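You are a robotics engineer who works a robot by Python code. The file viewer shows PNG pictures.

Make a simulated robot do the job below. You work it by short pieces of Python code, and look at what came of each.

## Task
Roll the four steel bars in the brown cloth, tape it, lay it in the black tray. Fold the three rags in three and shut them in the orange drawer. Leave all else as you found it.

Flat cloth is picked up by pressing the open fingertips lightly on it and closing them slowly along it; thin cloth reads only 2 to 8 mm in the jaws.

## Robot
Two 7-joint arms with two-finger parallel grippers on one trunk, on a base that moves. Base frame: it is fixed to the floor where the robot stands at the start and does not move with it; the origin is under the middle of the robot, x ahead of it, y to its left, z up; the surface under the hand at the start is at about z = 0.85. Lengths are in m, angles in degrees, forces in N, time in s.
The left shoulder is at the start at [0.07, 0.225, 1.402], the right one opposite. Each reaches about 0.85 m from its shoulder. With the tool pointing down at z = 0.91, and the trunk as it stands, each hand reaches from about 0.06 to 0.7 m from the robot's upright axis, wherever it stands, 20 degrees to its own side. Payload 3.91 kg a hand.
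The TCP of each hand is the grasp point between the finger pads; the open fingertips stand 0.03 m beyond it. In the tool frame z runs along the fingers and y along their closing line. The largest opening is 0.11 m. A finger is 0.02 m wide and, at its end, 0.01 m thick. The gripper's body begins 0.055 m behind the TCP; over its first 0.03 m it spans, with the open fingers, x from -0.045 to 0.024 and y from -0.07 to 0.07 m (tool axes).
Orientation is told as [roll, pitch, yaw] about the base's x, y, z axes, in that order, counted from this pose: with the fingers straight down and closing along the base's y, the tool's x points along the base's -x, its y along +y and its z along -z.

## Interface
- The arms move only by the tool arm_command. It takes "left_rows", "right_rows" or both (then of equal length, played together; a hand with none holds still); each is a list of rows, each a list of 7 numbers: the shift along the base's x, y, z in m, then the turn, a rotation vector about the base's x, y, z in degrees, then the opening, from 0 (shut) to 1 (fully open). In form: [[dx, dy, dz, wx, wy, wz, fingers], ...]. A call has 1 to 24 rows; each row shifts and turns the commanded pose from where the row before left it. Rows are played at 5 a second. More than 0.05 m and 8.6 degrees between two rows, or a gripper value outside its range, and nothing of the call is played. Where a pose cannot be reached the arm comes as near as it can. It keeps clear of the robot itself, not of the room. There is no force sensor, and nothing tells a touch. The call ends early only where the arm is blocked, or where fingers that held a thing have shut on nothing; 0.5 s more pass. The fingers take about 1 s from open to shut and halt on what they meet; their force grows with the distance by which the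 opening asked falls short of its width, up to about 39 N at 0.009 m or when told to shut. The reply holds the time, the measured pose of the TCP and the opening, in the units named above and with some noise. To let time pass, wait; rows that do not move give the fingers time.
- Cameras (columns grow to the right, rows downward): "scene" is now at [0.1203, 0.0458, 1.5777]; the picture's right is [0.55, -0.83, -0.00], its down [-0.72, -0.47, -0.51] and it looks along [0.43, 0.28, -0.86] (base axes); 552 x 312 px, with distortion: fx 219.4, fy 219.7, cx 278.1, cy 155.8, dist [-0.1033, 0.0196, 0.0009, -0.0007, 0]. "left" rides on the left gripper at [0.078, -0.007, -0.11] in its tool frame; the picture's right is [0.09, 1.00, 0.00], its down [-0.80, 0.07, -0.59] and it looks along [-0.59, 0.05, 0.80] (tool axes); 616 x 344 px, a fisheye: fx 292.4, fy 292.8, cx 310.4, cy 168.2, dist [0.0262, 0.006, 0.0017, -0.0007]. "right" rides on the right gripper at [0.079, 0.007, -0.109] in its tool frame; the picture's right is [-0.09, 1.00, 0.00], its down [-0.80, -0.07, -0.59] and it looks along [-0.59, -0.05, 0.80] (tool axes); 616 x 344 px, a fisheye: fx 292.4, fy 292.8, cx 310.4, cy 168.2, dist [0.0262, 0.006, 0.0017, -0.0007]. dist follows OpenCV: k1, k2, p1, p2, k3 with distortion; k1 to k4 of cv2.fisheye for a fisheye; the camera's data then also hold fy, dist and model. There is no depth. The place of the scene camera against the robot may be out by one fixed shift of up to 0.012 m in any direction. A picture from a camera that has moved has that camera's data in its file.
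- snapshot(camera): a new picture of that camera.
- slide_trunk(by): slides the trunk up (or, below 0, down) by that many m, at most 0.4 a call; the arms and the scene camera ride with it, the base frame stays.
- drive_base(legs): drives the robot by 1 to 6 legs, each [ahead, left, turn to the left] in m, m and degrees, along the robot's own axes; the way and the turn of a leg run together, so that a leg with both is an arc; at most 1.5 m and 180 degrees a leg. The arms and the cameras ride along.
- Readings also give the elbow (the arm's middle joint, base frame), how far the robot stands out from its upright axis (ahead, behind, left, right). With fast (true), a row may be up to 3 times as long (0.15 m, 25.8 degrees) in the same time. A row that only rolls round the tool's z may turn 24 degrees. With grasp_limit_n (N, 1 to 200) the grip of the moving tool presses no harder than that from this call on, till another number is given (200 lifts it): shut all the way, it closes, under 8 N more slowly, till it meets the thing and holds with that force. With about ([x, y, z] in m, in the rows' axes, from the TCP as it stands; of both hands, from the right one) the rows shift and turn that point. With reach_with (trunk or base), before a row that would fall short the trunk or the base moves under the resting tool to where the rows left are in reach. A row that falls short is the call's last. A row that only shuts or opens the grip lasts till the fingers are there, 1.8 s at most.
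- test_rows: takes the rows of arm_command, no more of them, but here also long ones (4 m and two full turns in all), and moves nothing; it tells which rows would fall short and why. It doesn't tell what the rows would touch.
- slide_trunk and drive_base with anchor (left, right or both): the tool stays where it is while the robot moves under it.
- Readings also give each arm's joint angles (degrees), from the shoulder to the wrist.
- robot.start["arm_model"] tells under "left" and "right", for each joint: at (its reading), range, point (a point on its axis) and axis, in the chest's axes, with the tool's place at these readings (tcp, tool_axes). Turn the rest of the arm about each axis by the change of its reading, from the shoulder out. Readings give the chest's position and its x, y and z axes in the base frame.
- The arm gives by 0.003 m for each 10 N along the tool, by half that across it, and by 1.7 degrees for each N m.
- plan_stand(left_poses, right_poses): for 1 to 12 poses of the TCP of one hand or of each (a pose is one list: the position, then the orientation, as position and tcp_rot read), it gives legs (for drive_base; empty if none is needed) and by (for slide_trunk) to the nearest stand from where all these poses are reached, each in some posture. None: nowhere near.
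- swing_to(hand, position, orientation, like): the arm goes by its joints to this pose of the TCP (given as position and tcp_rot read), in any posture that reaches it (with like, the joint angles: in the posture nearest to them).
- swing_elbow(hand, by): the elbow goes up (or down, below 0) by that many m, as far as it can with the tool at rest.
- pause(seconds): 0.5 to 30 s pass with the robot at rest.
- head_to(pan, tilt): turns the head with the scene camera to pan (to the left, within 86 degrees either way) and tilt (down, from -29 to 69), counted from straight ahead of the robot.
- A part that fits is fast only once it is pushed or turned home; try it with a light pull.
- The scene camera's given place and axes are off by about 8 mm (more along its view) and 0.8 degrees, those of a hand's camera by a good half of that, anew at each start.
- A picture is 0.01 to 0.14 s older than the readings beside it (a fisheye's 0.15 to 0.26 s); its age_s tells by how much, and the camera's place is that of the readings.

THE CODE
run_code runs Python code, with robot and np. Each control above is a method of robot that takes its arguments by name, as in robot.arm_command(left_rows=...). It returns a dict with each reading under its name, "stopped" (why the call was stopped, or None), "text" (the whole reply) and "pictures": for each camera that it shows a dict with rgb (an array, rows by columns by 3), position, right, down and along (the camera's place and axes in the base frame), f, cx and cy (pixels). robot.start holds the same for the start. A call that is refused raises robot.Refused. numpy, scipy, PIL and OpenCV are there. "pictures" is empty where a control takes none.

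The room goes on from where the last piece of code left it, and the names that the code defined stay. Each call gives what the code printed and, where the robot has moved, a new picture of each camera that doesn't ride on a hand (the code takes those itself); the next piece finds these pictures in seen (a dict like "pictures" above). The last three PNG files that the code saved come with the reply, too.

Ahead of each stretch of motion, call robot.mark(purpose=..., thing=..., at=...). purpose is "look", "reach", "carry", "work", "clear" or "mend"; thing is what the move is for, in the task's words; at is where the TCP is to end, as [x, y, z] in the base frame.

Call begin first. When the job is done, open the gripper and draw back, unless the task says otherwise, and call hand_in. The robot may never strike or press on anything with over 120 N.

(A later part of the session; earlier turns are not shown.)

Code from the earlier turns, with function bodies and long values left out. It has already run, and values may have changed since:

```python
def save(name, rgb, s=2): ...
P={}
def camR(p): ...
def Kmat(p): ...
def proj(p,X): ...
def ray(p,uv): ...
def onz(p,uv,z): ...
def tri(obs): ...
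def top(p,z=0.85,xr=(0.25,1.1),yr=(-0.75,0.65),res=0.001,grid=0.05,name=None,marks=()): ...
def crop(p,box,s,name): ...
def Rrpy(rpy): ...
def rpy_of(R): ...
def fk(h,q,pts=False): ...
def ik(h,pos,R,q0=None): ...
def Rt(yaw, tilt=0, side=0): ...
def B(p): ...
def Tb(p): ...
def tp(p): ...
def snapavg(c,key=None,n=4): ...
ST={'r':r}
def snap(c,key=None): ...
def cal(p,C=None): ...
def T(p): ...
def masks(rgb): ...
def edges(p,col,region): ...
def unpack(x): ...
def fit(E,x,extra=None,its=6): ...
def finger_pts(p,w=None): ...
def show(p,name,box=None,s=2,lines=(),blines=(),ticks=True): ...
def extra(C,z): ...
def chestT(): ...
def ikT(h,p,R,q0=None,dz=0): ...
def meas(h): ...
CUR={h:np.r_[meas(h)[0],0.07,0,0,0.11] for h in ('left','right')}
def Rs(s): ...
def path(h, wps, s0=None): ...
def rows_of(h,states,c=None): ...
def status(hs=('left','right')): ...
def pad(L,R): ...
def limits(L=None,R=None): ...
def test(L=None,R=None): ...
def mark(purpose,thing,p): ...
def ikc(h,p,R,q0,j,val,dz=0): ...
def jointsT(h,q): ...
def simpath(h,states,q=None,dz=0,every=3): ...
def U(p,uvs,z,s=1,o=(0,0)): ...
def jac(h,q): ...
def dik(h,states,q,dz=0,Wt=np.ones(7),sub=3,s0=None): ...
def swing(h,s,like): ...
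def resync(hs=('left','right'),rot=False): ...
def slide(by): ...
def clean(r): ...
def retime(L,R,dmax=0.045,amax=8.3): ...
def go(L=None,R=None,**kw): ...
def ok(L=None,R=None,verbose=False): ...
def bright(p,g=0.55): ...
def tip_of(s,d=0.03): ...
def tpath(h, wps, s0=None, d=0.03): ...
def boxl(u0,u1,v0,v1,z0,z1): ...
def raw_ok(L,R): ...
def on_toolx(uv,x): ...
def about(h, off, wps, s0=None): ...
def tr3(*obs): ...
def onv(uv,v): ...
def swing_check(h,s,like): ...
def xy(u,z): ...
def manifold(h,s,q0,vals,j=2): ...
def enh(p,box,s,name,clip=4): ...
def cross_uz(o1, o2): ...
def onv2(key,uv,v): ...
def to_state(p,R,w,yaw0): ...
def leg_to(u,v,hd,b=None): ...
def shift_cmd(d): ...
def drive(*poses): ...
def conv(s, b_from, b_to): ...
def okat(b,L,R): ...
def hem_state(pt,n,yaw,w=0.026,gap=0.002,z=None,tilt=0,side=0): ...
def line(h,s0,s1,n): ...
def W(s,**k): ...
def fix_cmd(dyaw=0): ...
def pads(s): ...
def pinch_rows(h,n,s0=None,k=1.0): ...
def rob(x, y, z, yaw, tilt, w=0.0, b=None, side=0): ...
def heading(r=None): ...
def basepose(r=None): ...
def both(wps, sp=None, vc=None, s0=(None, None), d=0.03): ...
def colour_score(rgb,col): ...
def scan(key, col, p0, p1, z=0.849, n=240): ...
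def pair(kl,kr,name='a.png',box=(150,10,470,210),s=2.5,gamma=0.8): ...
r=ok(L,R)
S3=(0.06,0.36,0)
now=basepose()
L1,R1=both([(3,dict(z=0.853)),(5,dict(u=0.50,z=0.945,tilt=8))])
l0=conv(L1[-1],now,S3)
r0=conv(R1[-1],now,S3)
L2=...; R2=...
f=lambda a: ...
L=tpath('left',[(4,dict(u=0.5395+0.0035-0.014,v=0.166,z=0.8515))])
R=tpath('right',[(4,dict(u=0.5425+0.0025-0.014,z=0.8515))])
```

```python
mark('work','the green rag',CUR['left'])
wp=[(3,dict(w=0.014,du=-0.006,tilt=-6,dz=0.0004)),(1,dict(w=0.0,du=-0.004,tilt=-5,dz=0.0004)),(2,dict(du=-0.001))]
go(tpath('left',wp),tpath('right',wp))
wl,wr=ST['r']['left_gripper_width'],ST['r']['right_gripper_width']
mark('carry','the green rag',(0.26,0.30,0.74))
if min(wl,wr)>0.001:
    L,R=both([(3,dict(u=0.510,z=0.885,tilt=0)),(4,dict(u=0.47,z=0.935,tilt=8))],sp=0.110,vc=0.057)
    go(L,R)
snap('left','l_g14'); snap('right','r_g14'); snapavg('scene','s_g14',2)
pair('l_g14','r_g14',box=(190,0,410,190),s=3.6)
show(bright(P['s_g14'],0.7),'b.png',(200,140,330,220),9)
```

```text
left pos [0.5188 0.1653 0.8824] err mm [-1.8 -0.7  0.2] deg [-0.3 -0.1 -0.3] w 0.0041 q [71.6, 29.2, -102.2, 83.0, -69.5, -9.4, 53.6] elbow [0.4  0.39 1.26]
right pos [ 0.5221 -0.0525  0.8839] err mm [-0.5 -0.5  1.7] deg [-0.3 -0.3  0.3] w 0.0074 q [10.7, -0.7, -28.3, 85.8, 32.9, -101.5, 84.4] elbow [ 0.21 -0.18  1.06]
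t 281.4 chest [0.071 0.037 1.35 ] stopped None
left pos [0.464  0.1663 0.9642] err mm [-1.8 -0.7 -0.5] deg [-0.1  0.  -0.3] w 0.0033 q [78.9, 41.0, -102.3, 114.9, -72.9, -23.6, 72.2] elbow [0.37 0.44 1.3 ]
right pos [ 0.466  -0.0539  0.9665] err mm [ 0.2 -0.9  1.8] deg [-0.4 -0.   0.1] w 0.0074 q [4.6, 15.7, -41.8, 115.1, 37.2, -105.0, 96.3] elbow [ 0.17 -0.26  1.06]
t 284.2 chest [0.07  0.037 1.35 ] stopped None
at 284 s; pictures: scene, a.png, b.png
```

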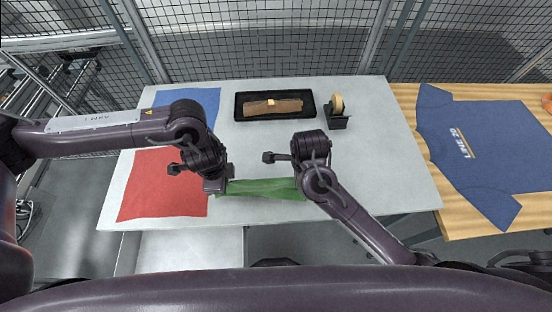

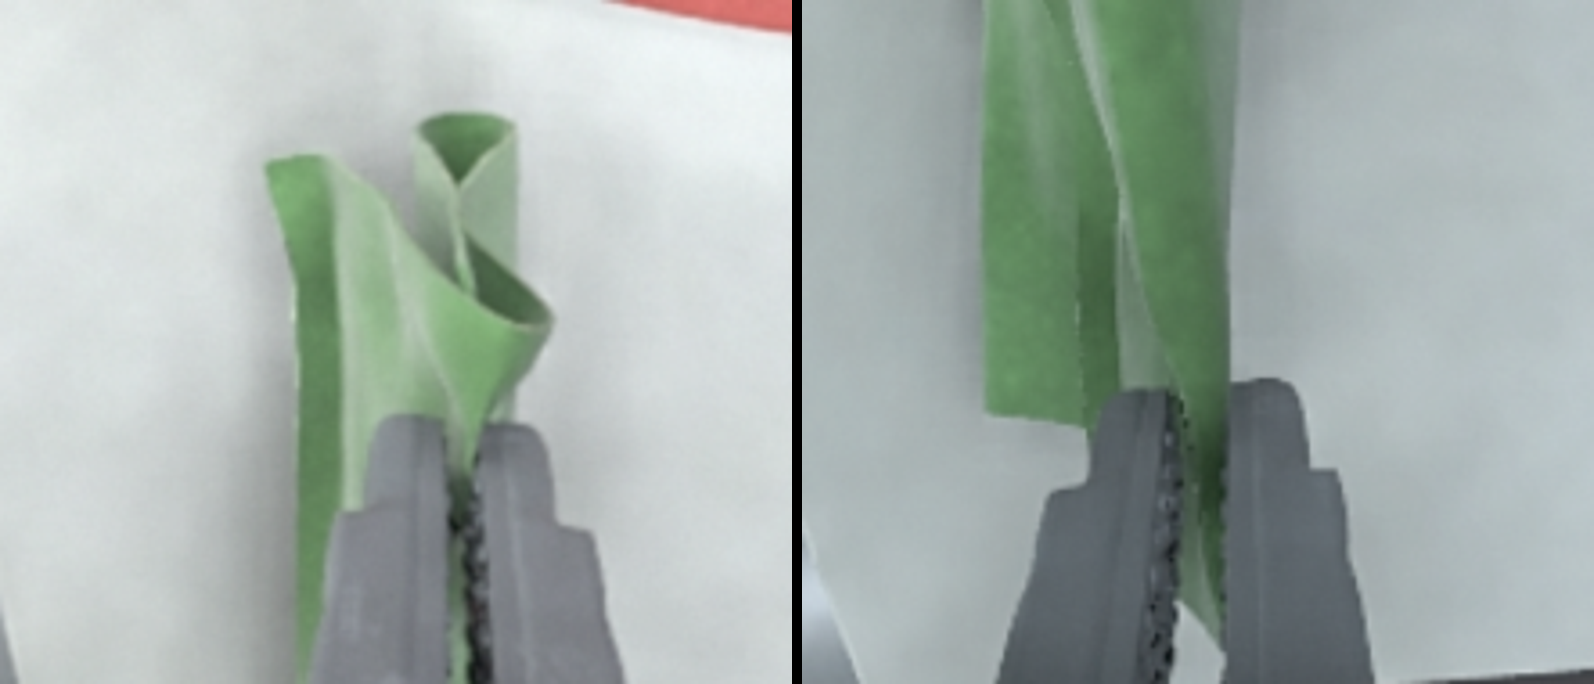

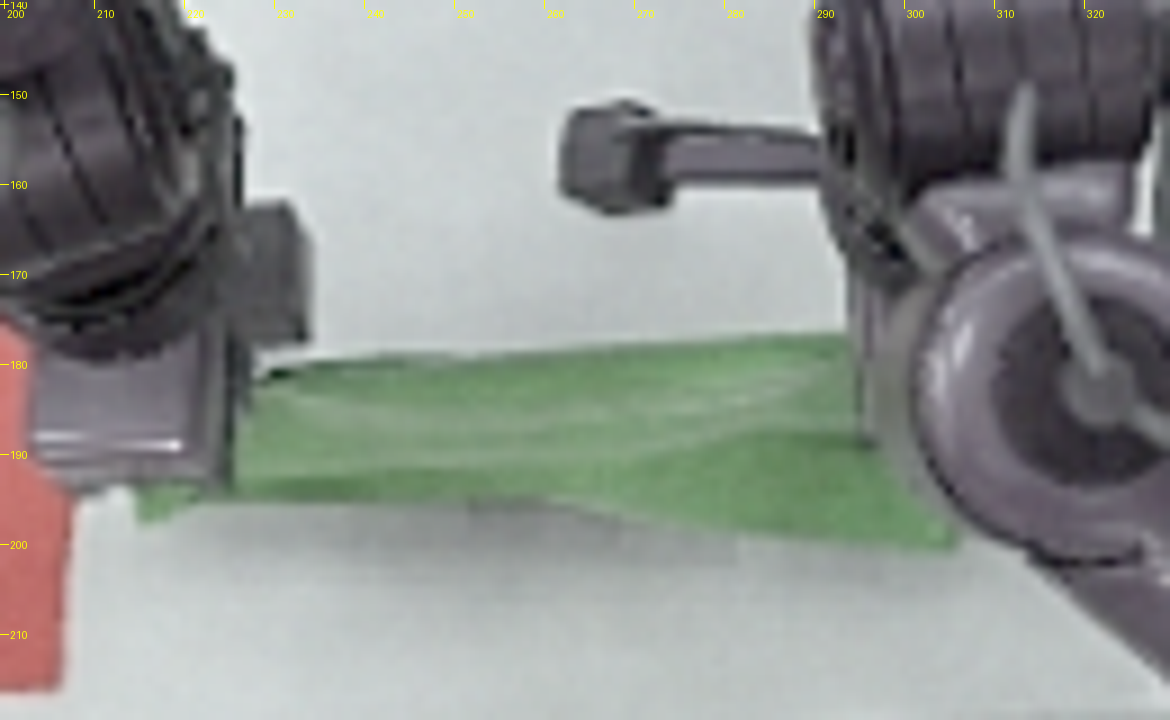

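```python
snapavg('right','r_g14',5); snapavg('left','l_g14',5); snapavg('scene','s_g14',6)
tr3(('r_g14',(240.8,114.4)),('s_g14',(306,200.5)))
tr3(('l_g14',(264,44.5)),('s_g14',(215,197.5)))
enh(P['r_g14'],(200,0,360,190),6,'a.png',clip=3)
enh(P['s_g14'],(200,160,320,215),11,'b.png',clip=3)
enh(P['l_g14'],(230,10,390,200),6,'c.png',clip=3)
```

```text
[ 0.4264 -0.079   0.8579] [array([-0.4, -0.6]), array([ 0.2, -0.1])]
[0.439  0.2025 0.8901] [array([0.8, 0.6]), array([-0.1,  0.2])]
at 284 s; pictures: a.png, b.png, c.png
```

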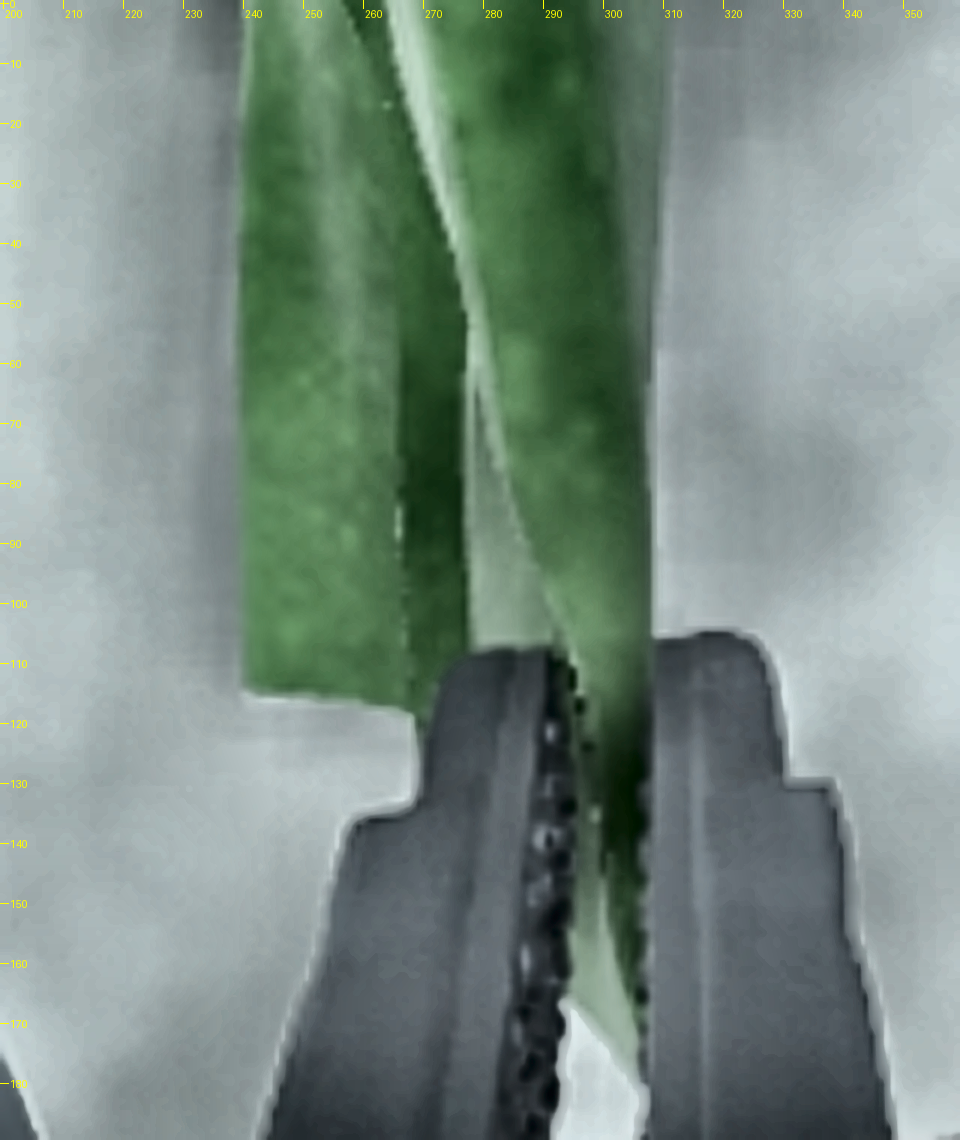

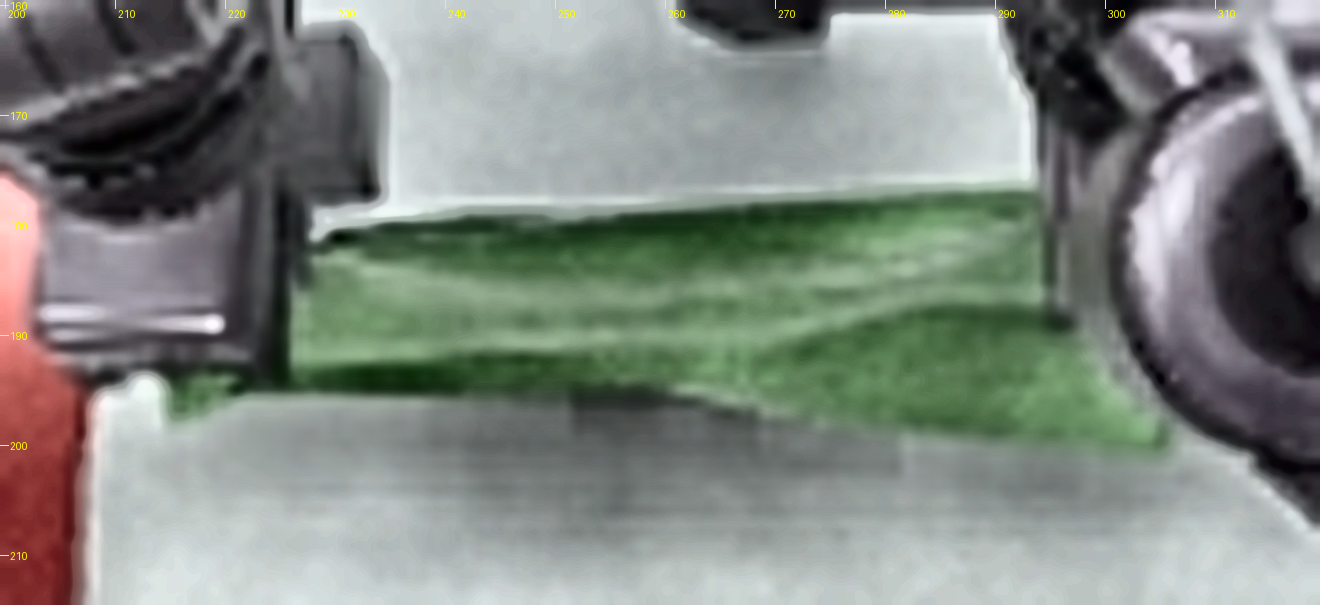

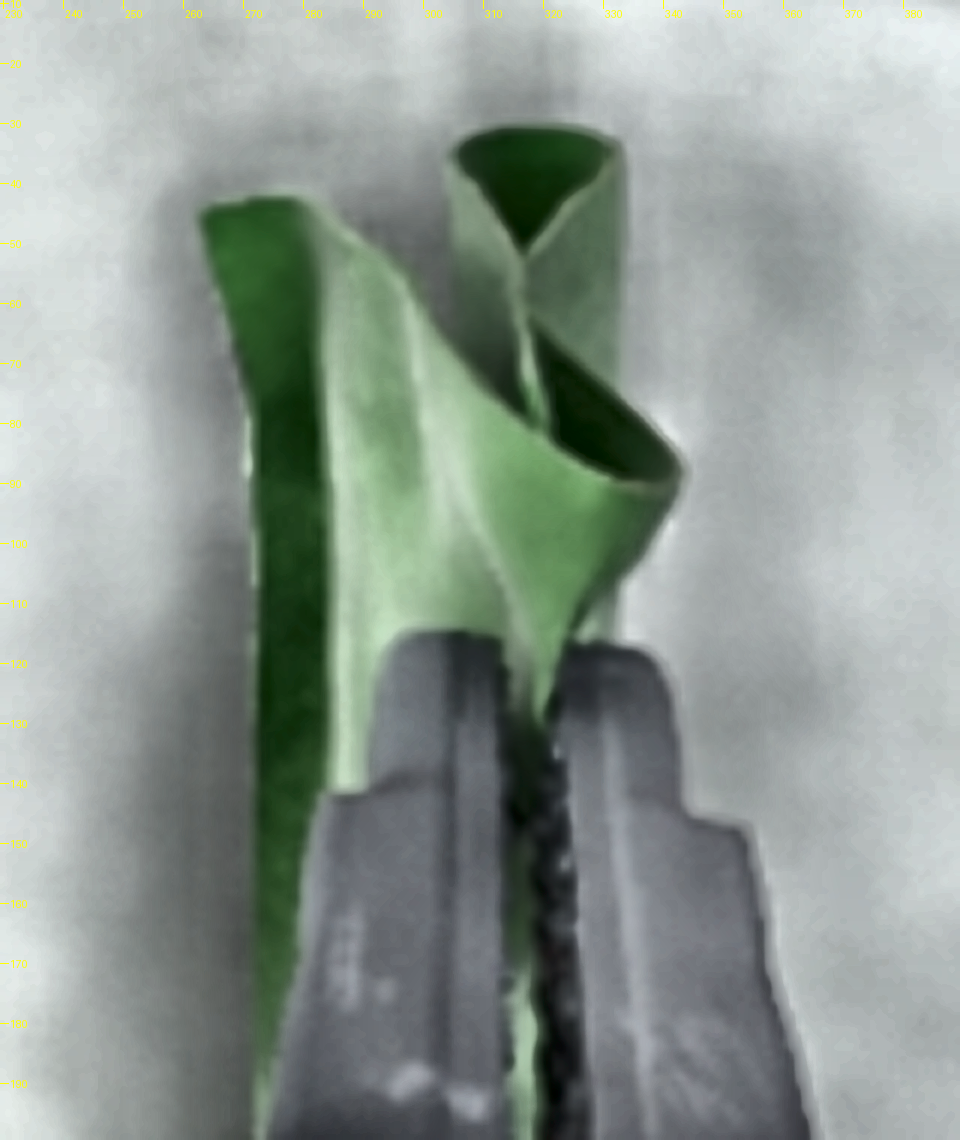

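```python
mark('mend','the green rag',(0.48,0.057,1.04))
L,R=both([(5,dict(u=0.49,z=1.02,tilt=18))],sp=0.110,vc=0.057)
r=ok(L,R); print(r)
if r is True:
    go(L,R)
    snap('left','l_g15'); snap('right','r_g15'); snap('scene','s_g15')
    pair('l_g15','r_g15',box=(170,0,410,190),s=3.3)
    show(bright(P['s_g15'],0.7),'b.png',(195,110,335,215),9)
```

```text
True
left pos [0.479  0.1665 1.0476] err mm [-1.8 -0.5 -0.9] deg [-0.1  0.3 -0.4] w 0.0033 q [99.8, 41.0, -110.5, 126.5, -72.3, -20.2, 83.6] elbow [0.38 0.44 1.38]
right pos [ 0.4809 -0.0545  1.0504] err mm [ 0.2 -1.5  1.9] deg [-0.3  0.1  0.1] w 0.0074 q [12.7, 21.3, -45.1, 125.6, 33.9, -109.7, 104.9] elbow [ 0.21 -0.29  1.08]
t 285.8 chest [0.07  0.037 1.349] stopped None
at 286 s; pictures: scene, a.png, b.png
```

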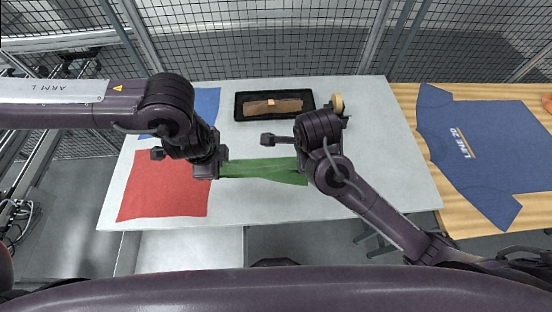

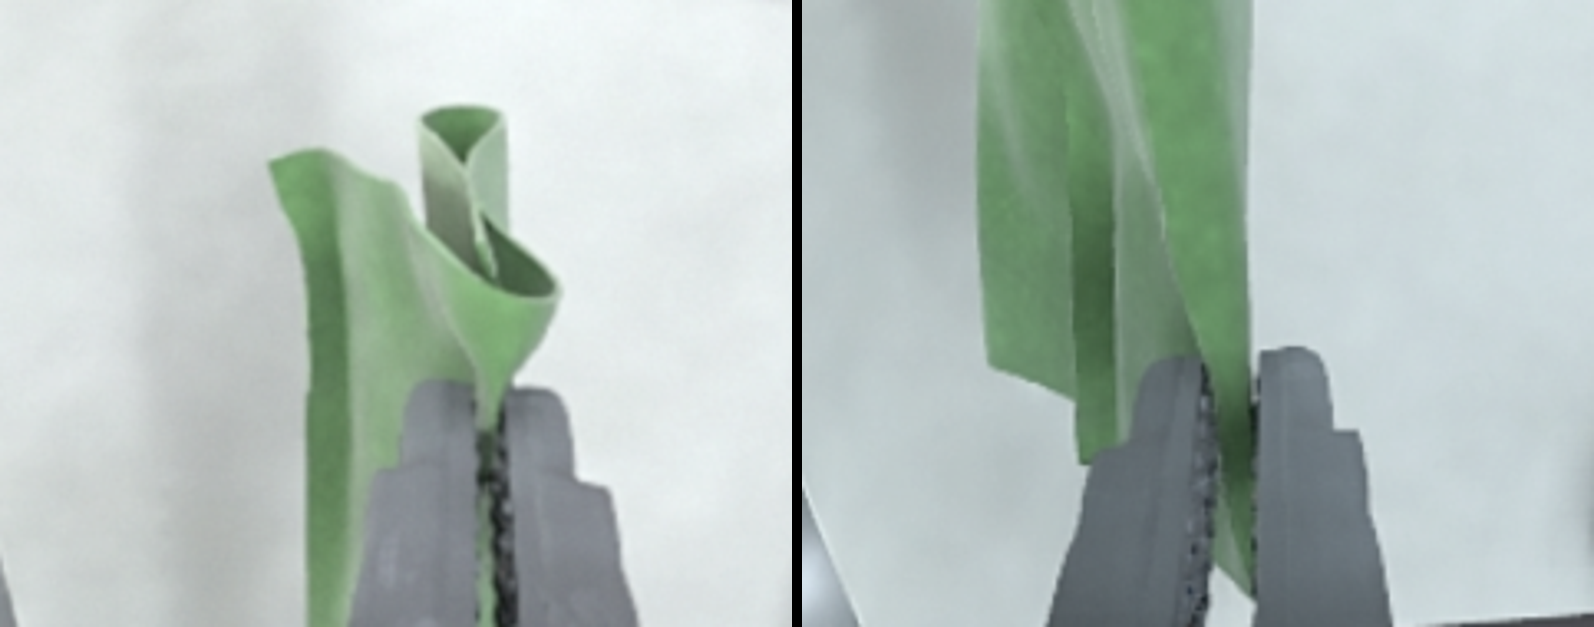

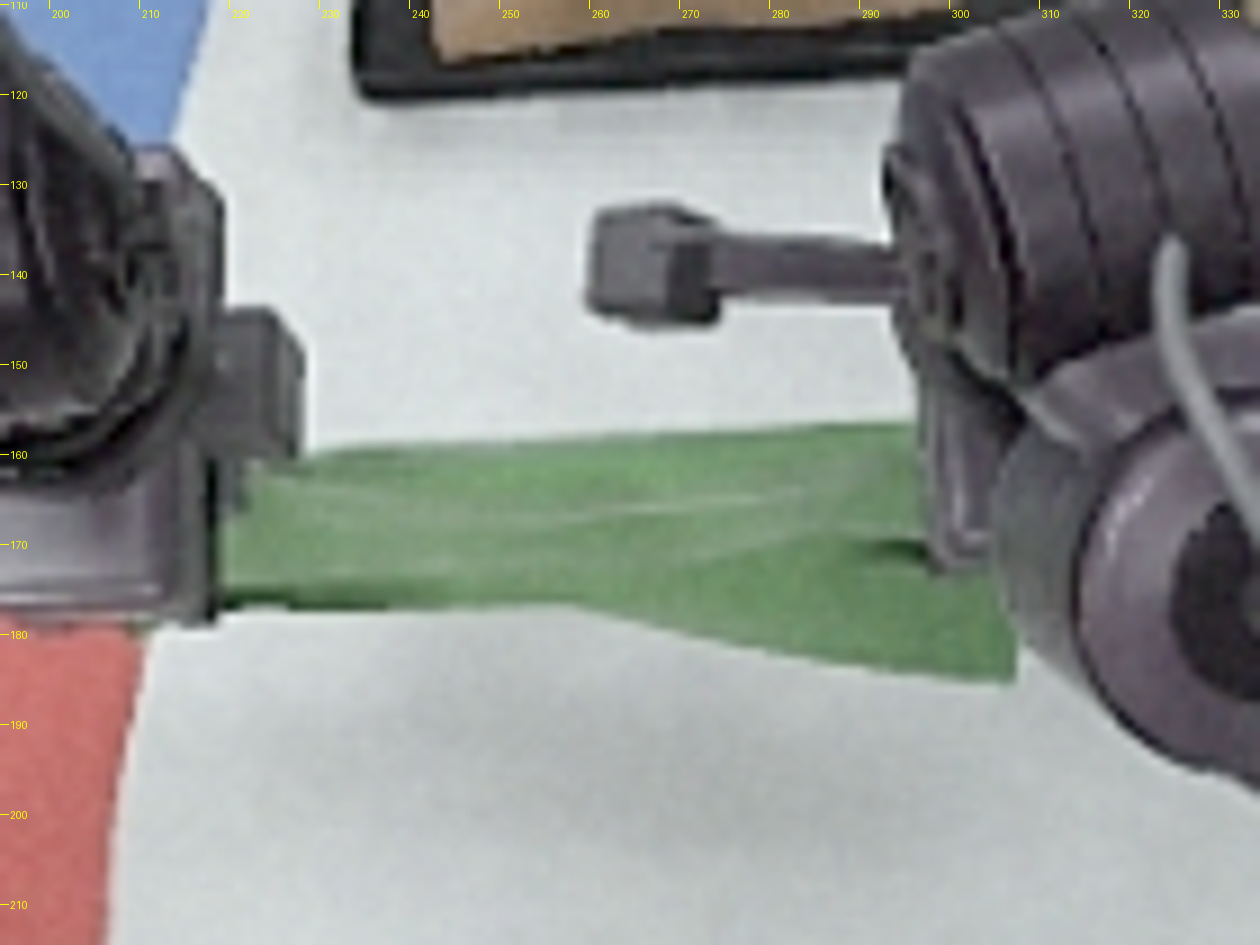

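```python
tr3(('r_g15',(226.4,110.6)),('s_g15',(307.5,185.5)))
print(cross_uz(('r_g15',(252,100)),('s_g15',(296,172.5))))
print(onv2('l_g15',(310,32),0.20),onv2('l_g15',(252,49),0.2025),onv2('l_g15',(339,88),0.2),onv2('l_g15',(319,83),0.2))
print(onv2('r_g15',(254,140),-0.085),onv2('r_g15',(306,182),-0.087))
print(tip_of(CUR['left']),tip_of(CUR['right']))
```

```text
[ 0.4491 -0.0782  0.9247] [array([-0.3, -0.4]), array([ 0.1, -0.1])]
(array([0.4696, 0.9737]), [-0.055, -0.042])
[0.5137 0.2    0.9126] [0.4576 0.2025 0.9789] [0.4875 0.2    1.0397] [0.4805 0.2    1.0332]
[ 0.4652 -0.085   0.9754] [ 0.4864 -0.087   1.0338]
[  0.49    0.167   1.02  -90.     18.      0.      0.   ] [  0.49   -0.053   1.02  -90.     18.      0.      0.   ]
at 286 s; pictures: none, as the robot has not moved
```

```python
L,R=both([(4,dict(u=0.478,z=0.94,tilt=8)),(3,dict(u=0.525,z=0.895,tilt=0)),(3,dict(u=0.562,z=0.864,tilt=-6))],sp=0.110,vc=0.057)
L2=tpath('left',[(2,dict(w=0.018))],s0=L[-1])
r=ok(np.r_[L,L2],R); print(r)
if r is True:
    go(L,R); snap('left','l_g16a')
    go(L2,None)
    snap('left','l_g16'); snap('right','r_g16'); snapavg('scene','s_g16',3)
    pair('l_g16','r_g16',box=(130,0,410,190),s=2.8)
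    top(T(bright(P['s_g16'],0.7)),z=0.857,name='c.png',xr=(0.36,0.62),yr=(-0.13,0.24),res=0.0004,grid=0.02)
```

```text
True
left pos [0.5635 0.1659 0.8931] err mm [-1.6 -1.1 -0.7] deg [ 0.   0.1 -0.2] w 0.0033 q [82.2, 21.6, -116.1, 74.0, -63.5, 5.4, 54.5] elbow [0.42 0.35 1.3 ]
right pos [ 0.5651 -0.0539  0.8948] err mm [-0.1 -0.9  1. ] deg [-0.1  0.1  0.2] w 0.0074 q [18.3, -3.9, -24.5, 77.0, 30.7, -102.4, 83.1] elbow [ 0.24 -0.16  1.07]
t 288.5 chest [0.072 0.037 1.349] stopped None
left pos [0.5634 0.1658 0.8932] err mm [-1.8 -1.2 -0.6] deg [-0.1  0.1 -0.2] w 0.0178 q [82.1, 21.5, -116.1, 73.9, -63.5, 5.4, 54.4] elbow [0.42 0.35 1.3 ]
t 289.9 chest [0.071 0.037 1.349] stopped None
at 290 s; pictures: scene, a.png, c.png
```

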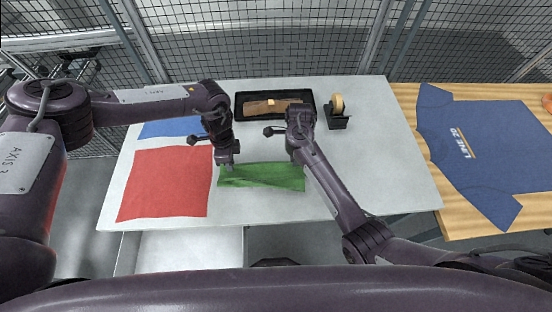

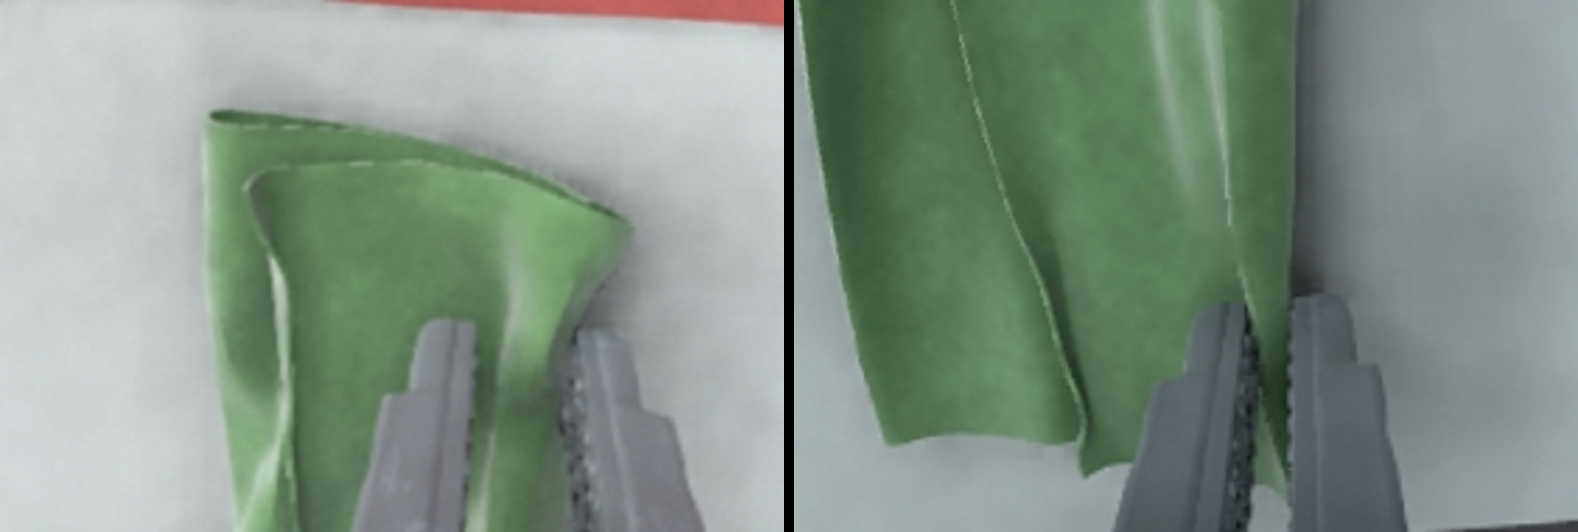

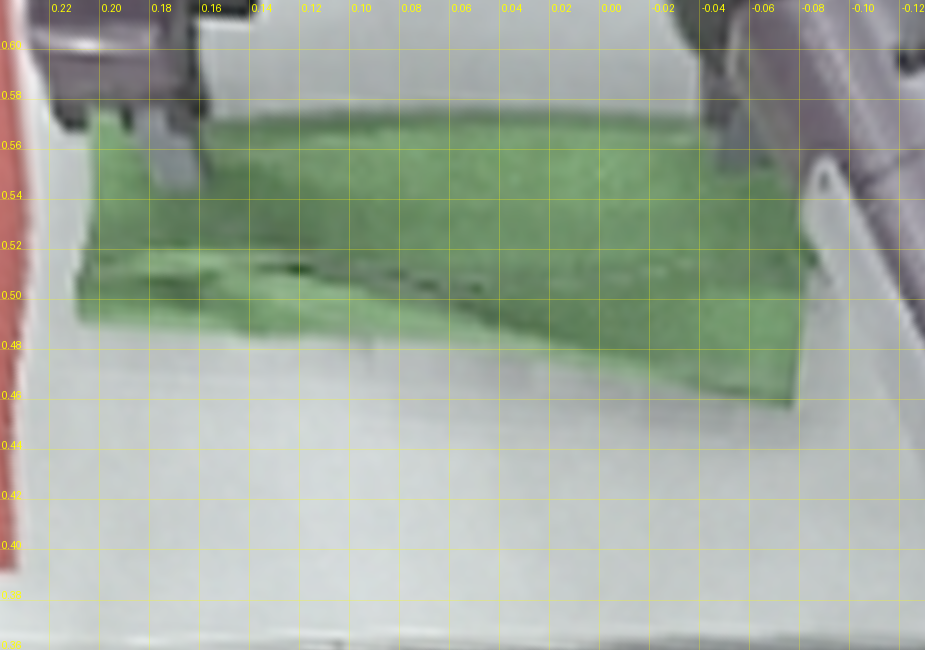

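```python
go(None,tpath('right',[(2,dict(w=0.022))]),quiet=True)
L,R=both([(2,dict(z=0.885,w=0.024)),(3,dict(u=0.52,z=0.90,tilt=-3))],sp=0.110,vc=0.057)
r=ok(L,R); print(r)
if r is True:
    go(L,R)
    snapavg('left','l_g17',3); snapavg('right','r_g17',3); snapavg('scene','s_g17',4)
    enh(P['l_g17'],(210,0,420,200),5,'a.png',clip=2); enh(P['r_g17'],(190,0,400,200),5,'b.png',clip=2)
    enh(P['s_g17'],(205,150,320,205),11,'c.png',clip=2)
```

```text
True
left pos [0.5195 0.166  0.9298] err mm [-2.1 -1.  -0.2] deg [-0.1  0.  -0.2] w 0.0241 q [86.0, 29.7, -114.6, 92.7, -64.8, -2.2, 63.1] elbow [0.41 0.39 1.32]
right pos [ 0.5206 -0.0547  0.9318] err mm [-1.  -1.7  1.8] deg [-0.4 -0.   0.2] w 0.0226 q [11.9, 3.2, -31.4, 94.0, 33.4, -108.1, 87.0] elbow [ 0.21 -0.2   1.06]
t 293.1 chest [0.071 0.037 1.351] stopped None
at 293 s; pictures: scene, a.png, b.png, c.png
```

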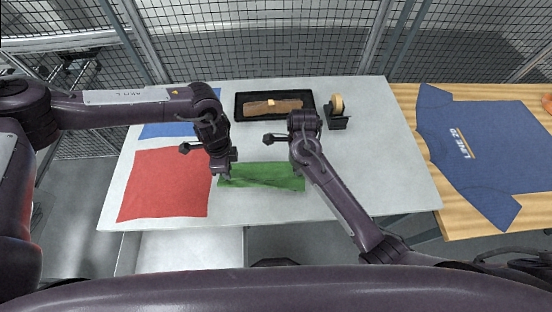

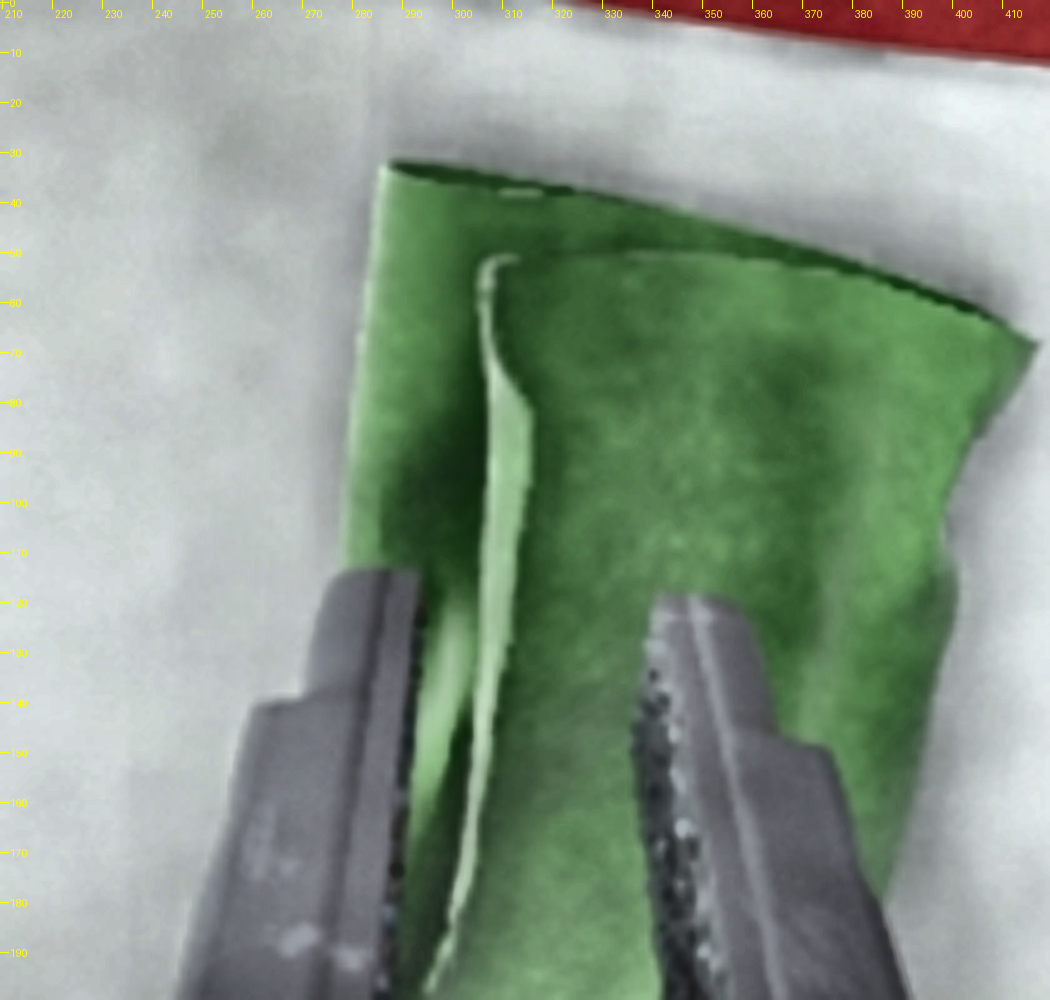

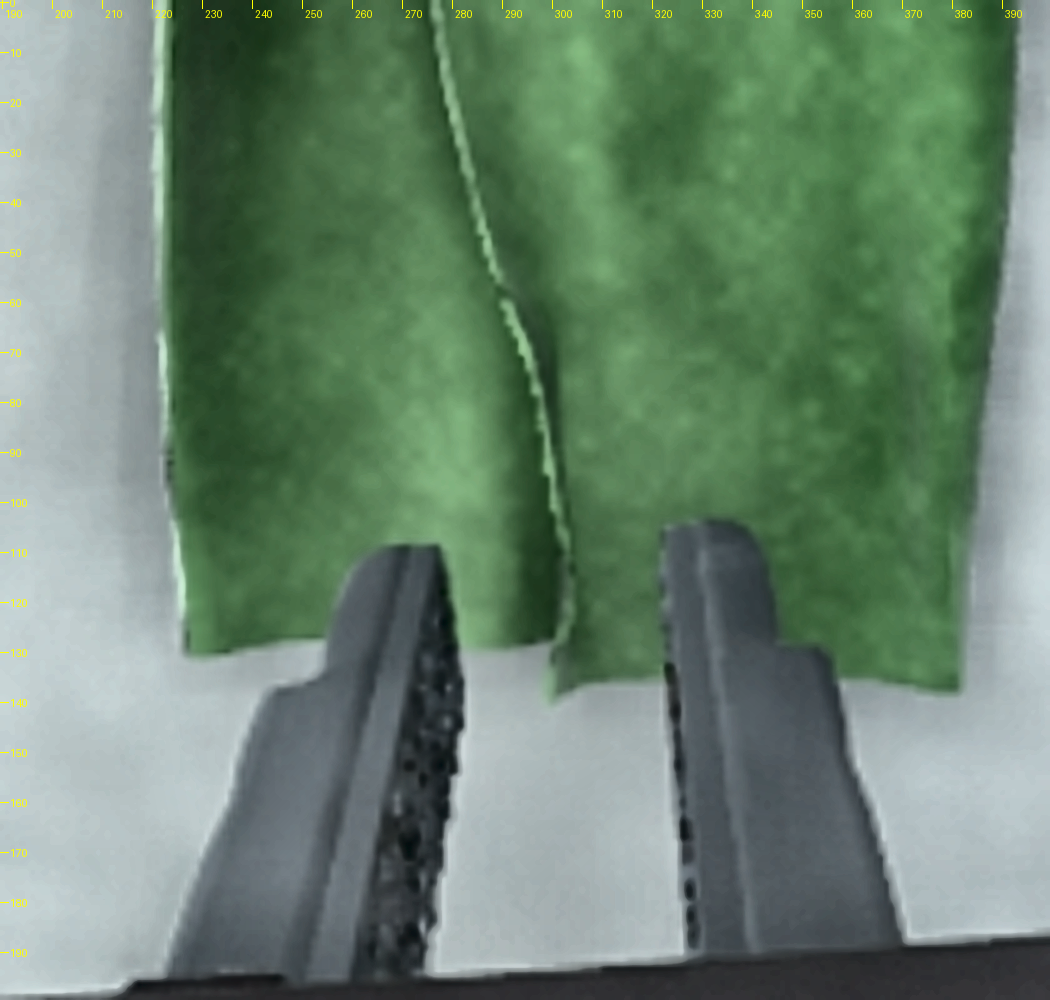

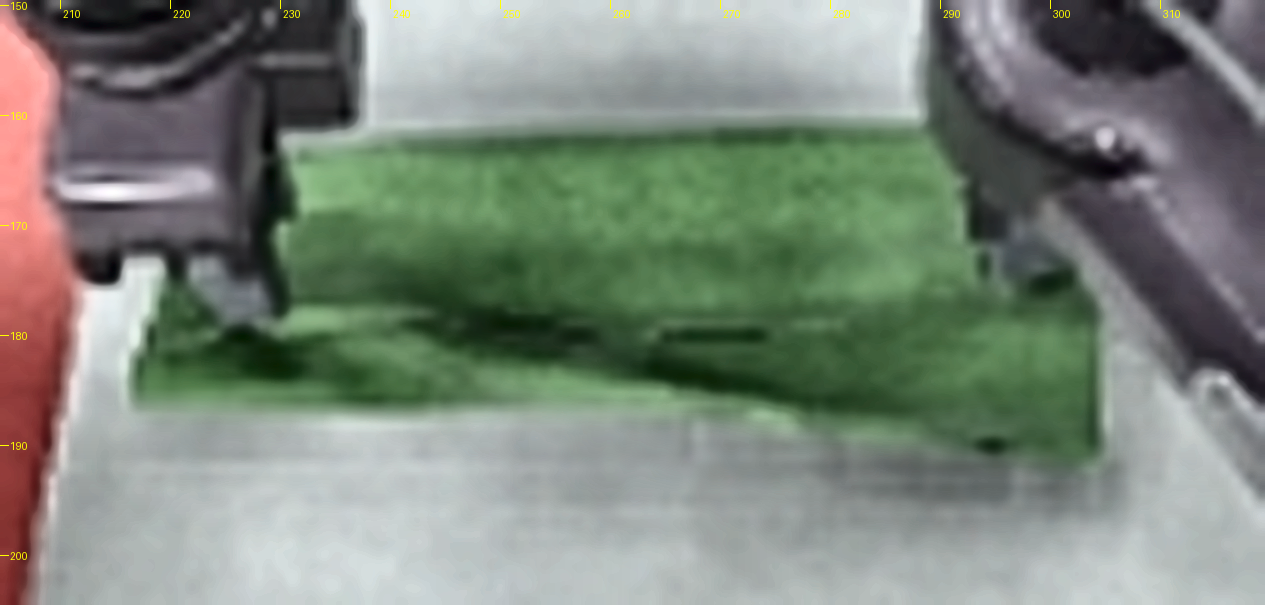

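```python
print('L hem top',cross_uz(('l_g17',(315,95)),('l_g16',(233,110))),'L hem bend',cross_uz(('l_g17',(307,95)),('l_g16',(229,110))))
print('L corner'); tr3(('l_g17',(306,62)),('l_g16',(219.5,70)))
print('R hem',cross_uz(('r_g17',(298,90)),('r_g16',(222,110))))
print('R corner'); tr3(('r_g17',(300,139)),('r_g16',(234,170)))
print('R inner corner'); tr3(('r_g17',(227,130)),('r_g16',(163.5,158))); tr3(('r_g17',(227,130)),('s_g17',(304.5,191.5)))
for z in (0.86,0.87,0.88): print(z,U(P['l_g17'],[(315,85),(313,105),(307,95)],z).round(4).tolist(),U(P['r_g17'],[(294,70),(298,90),(303,110)],z).round(4).tolist())
```

```text
L hem top (array([0.5144, 0.8688]), [0.175, 0.176]) L hem bend (array([0.5092, 0.8615]), [0.171, 0.172])
L corner
[0.5069 0.1959 0.8663] [array([-0.1, -1.6]), array([0.2, 1.9])]
R hem (array([0.5141, 0.8585]), [-0.053, -0.048])
R corner
[ 0.5116 -0.0914  0.8592] [array([0., 0.]), array([-0., -0.])]
R inner corner
[ 0.4563 -0.0817  0.8569] [array([0.2, 0.5]), array([-0.2, -0.5])]
[ 0.4573 -0.0782  0.8601] [array([-0.9, -1.5]), array([ 0.3, -0.2])]
0.86 [[0.5137, 0.1782, 0.86], [0.5137, 0.1639, 0.86], [0.5091, 0.1707, 0.86]] [[0.5131, -0.0384, 0.86], [0.5143, -0.0527, 0.86], [0.5162, -0.0677, 0.86]]
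0.87 [[0.5139, 0.1819, 0.87], [0.5138, 0.1684, 0.87], [0.5095, 0.1748, 0.87]] [[0.5145, -0.0353, 0.87], [0.5156, -0.0488, 0.87], [0.5174, -0.063, 0.87]]
0.88 [[0.514, 0.1856, 0.88], [0.5139, 0.1729, 0.88], [0.5099, 0.1789, 0.88]] [[0.5159, -0.0323, 0.88], [0.5169, -0.0449, 0.88], [0.5186, -0.0583, 0.88]]
at 293 s; pictures: none, as the robot has not moved
```

```python
mark('mend','the green rag',(0.51,0.175,0.888))
L=tpath('left',[(4,dict(u=0.5165,v=0.175,z=0.8585,tilt=0)),(3,dict(u=0.5125,w=0.013)),(1,dict(u=0.511,w=0.0)),(2,dict())])
R=tpath('right',[(4,dict(u=0.52,v=-0.05,z=0.885,tilt=0))])
print(ok(L,R))
go(L,R)
if ST['r']['left_gripper_width']>0.0008:
    go(tpath('left',[(4,dict(u=0.535,v=0.177,z=0.902))]),None)
snapavg('left','l_g18',2); snapavg('right','r_g18',3); snapavg('scene','s_g18',4)
pair('l_g18','r_g18',box=(190,0,420,190),s=3.4)
enh(P['s_g18'],(205,150,320,205),11,'c.png',clip=2)
```

```text
True
left pos [0.5093 0.1744 0.8883] err mm [-1.7 -0.6 -0.2] deg [ 0.   0.2 -0.2] w 0.0019 q [81.3, 30.7, -116.7, 92.4, -59.1, -8.7, 61.4] elbow [0.4 0.4 1.3]
right pos [ 0.5197 -0.0513  0.9163] err mm [-0.3 -1.3  1.3] deg [-0.3 -0.1  0.3] w 0.0226 q [9.6, 2.9, -31.8, 94.0, 34.2, -102.7, 86.8] elbow [ 0.2  -0.2   1.06]
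t 296.8 chest [0.071 0.037 1.351] stopped None
left pos [0.5335 0.1762 0.932 ] err mm [-1.5 -0.8  0. ] deg [ 0.   0.2 -0.2] w 0.0019 q [87.2, 31.1, -115.5, 92.9, -63.2, -3.7, 61.8] elbow [0.4  0.4  1.33]
t 298.0 chest [0.071 0.037 1.35 ] stopped None
at 298 s; pictures: scene, a.png, c.png
```

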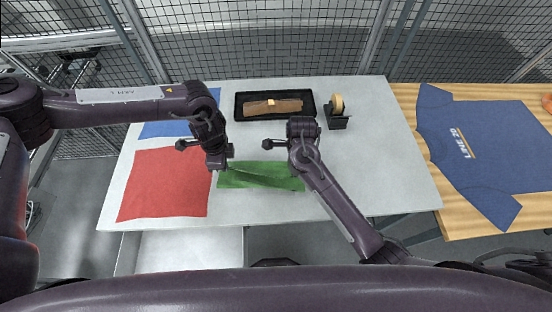

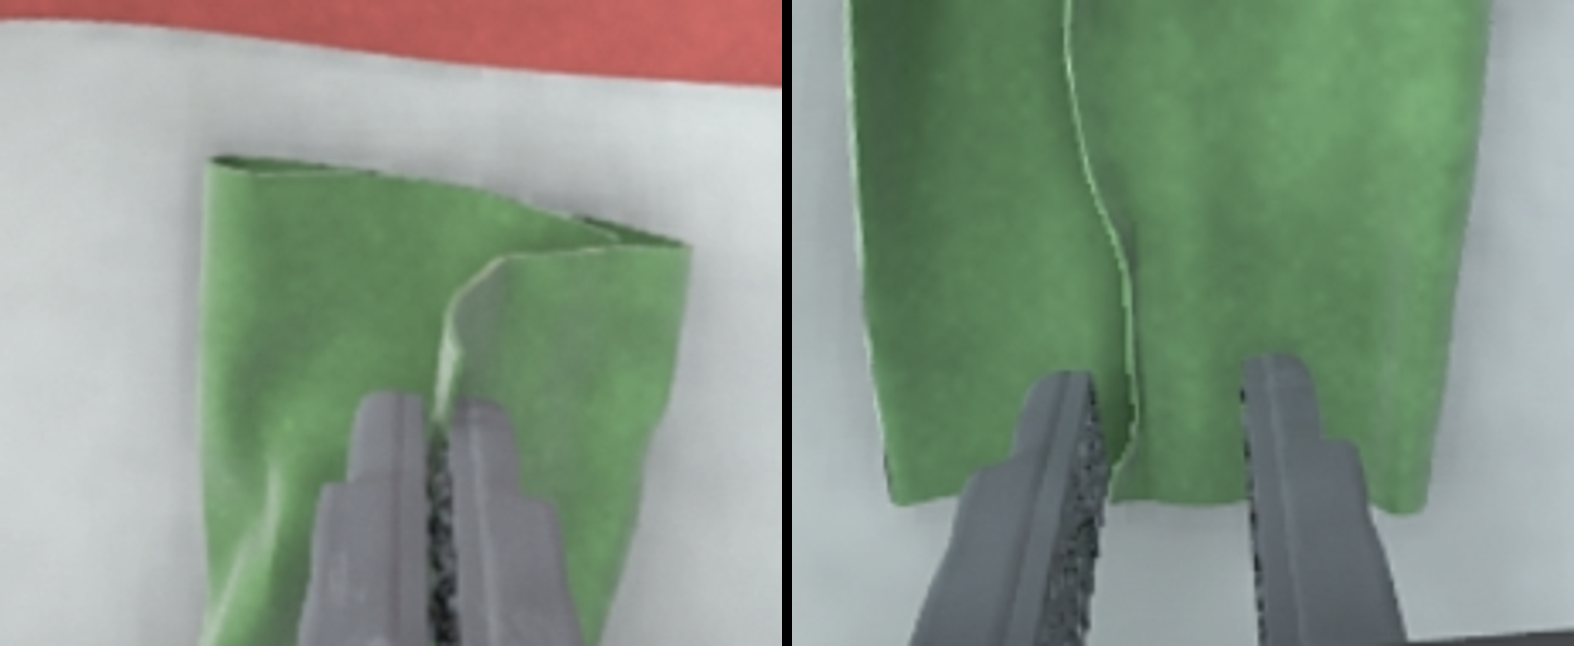

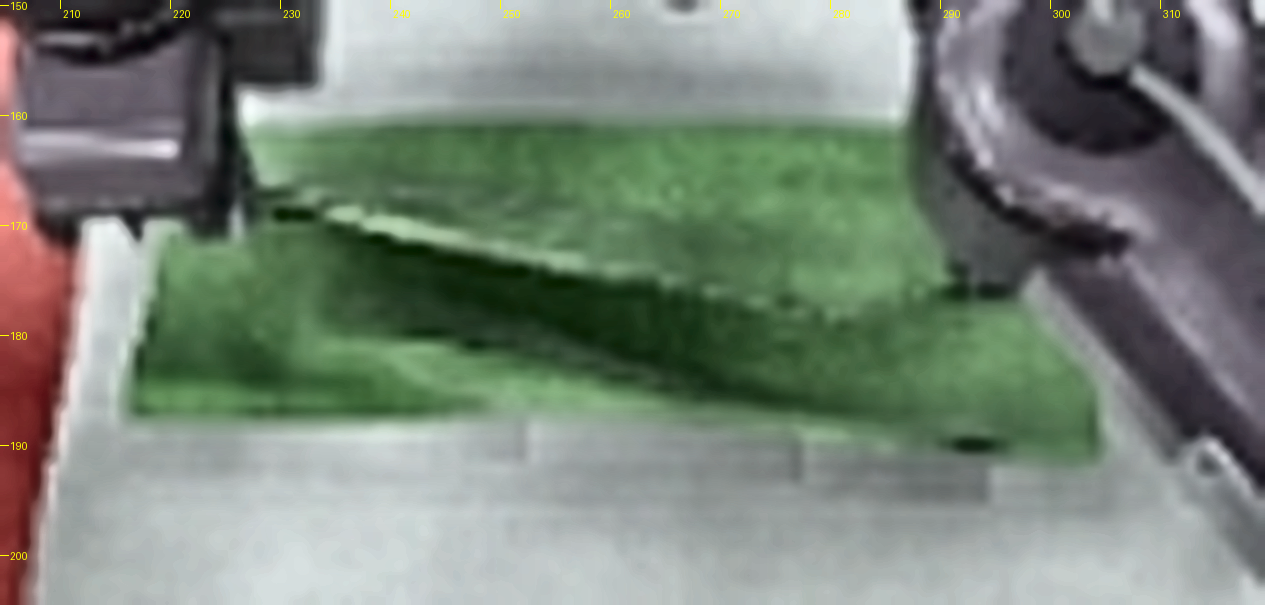

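```python
print(U(P['r_g18'],[(289,85),(290,110),(291,125)],0.8585).round(4))
R=tpath('right',[(4,dict(u=0.5225,v=-0.057,z=0.8545,w=0.024))])
go(None,R)
snap('right','r_g19a')
R=tpath('right',[(3,dict(du=0.004,w=0.013)),(1,dict(du=0.003,w=0.0)),(2,dict(du=0.001))])
go(None,R)
if ST['r']['right_gripper_width']>0.0008:
    go(None,tpath('right',[(4,dict(u=0.54,v=-0.057,z=0.897))]))
snapavg('right','r_g19',2); snapavg('scene','s_g19',4)
pair('r_g19a','r_g19',box=(190,0,420,190),s=3.4)
enh(P['s_g19'],(205,150,320,205),11,'c.png',clip=2)
```

```text
[[ 0.5133 -0.0401  0.8585]
 [ 0.512  -0.0571  0.8585]
 [ 0.5113 -0.068   0.8585]]
right pos [ 0.5227 -0.0583  0.8858] err mm [ 0.2 -1.3  1.3] deg [-0.3 -0.1  0.3] w 0.0226 q [8.0, 0.8, -28.7, 89.8, 33.7, -97.5, 84.1] elbow [ 0.19 -0.18  1.06]
t 299.2 chest [0.071 0.037 1.35 ] stopped None
right pos [ 0.5308 -0.0582  0.8871] err mm [ 0.3 -1.2  2.6] deg [-0.1 -0.4  0.3] w 0.0033 q [9.0, 0.0, -27.8, 88.5, 33.3, -97.1, 83.6] elbow [ 0.2  -0.18  1.06]
t 301.6 chest [0.071 0.037 1.35 ] stopped None
right pos [ 0.5403 -0.0582  0.9282] err mm [ 0.3 -1.2  1.2] deg [-0.   0.1  0.2] w 0.0033 q [12.8, 1.9, -29.5, 91.9, 33.4, -104.4, 85.2] elbow [ 0.22 -0.19  1.06]
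t 302.8 chest [0.071 0.037 1.35 ] stopped None
at 303 s; pictures: scene, a.png, c.png
```

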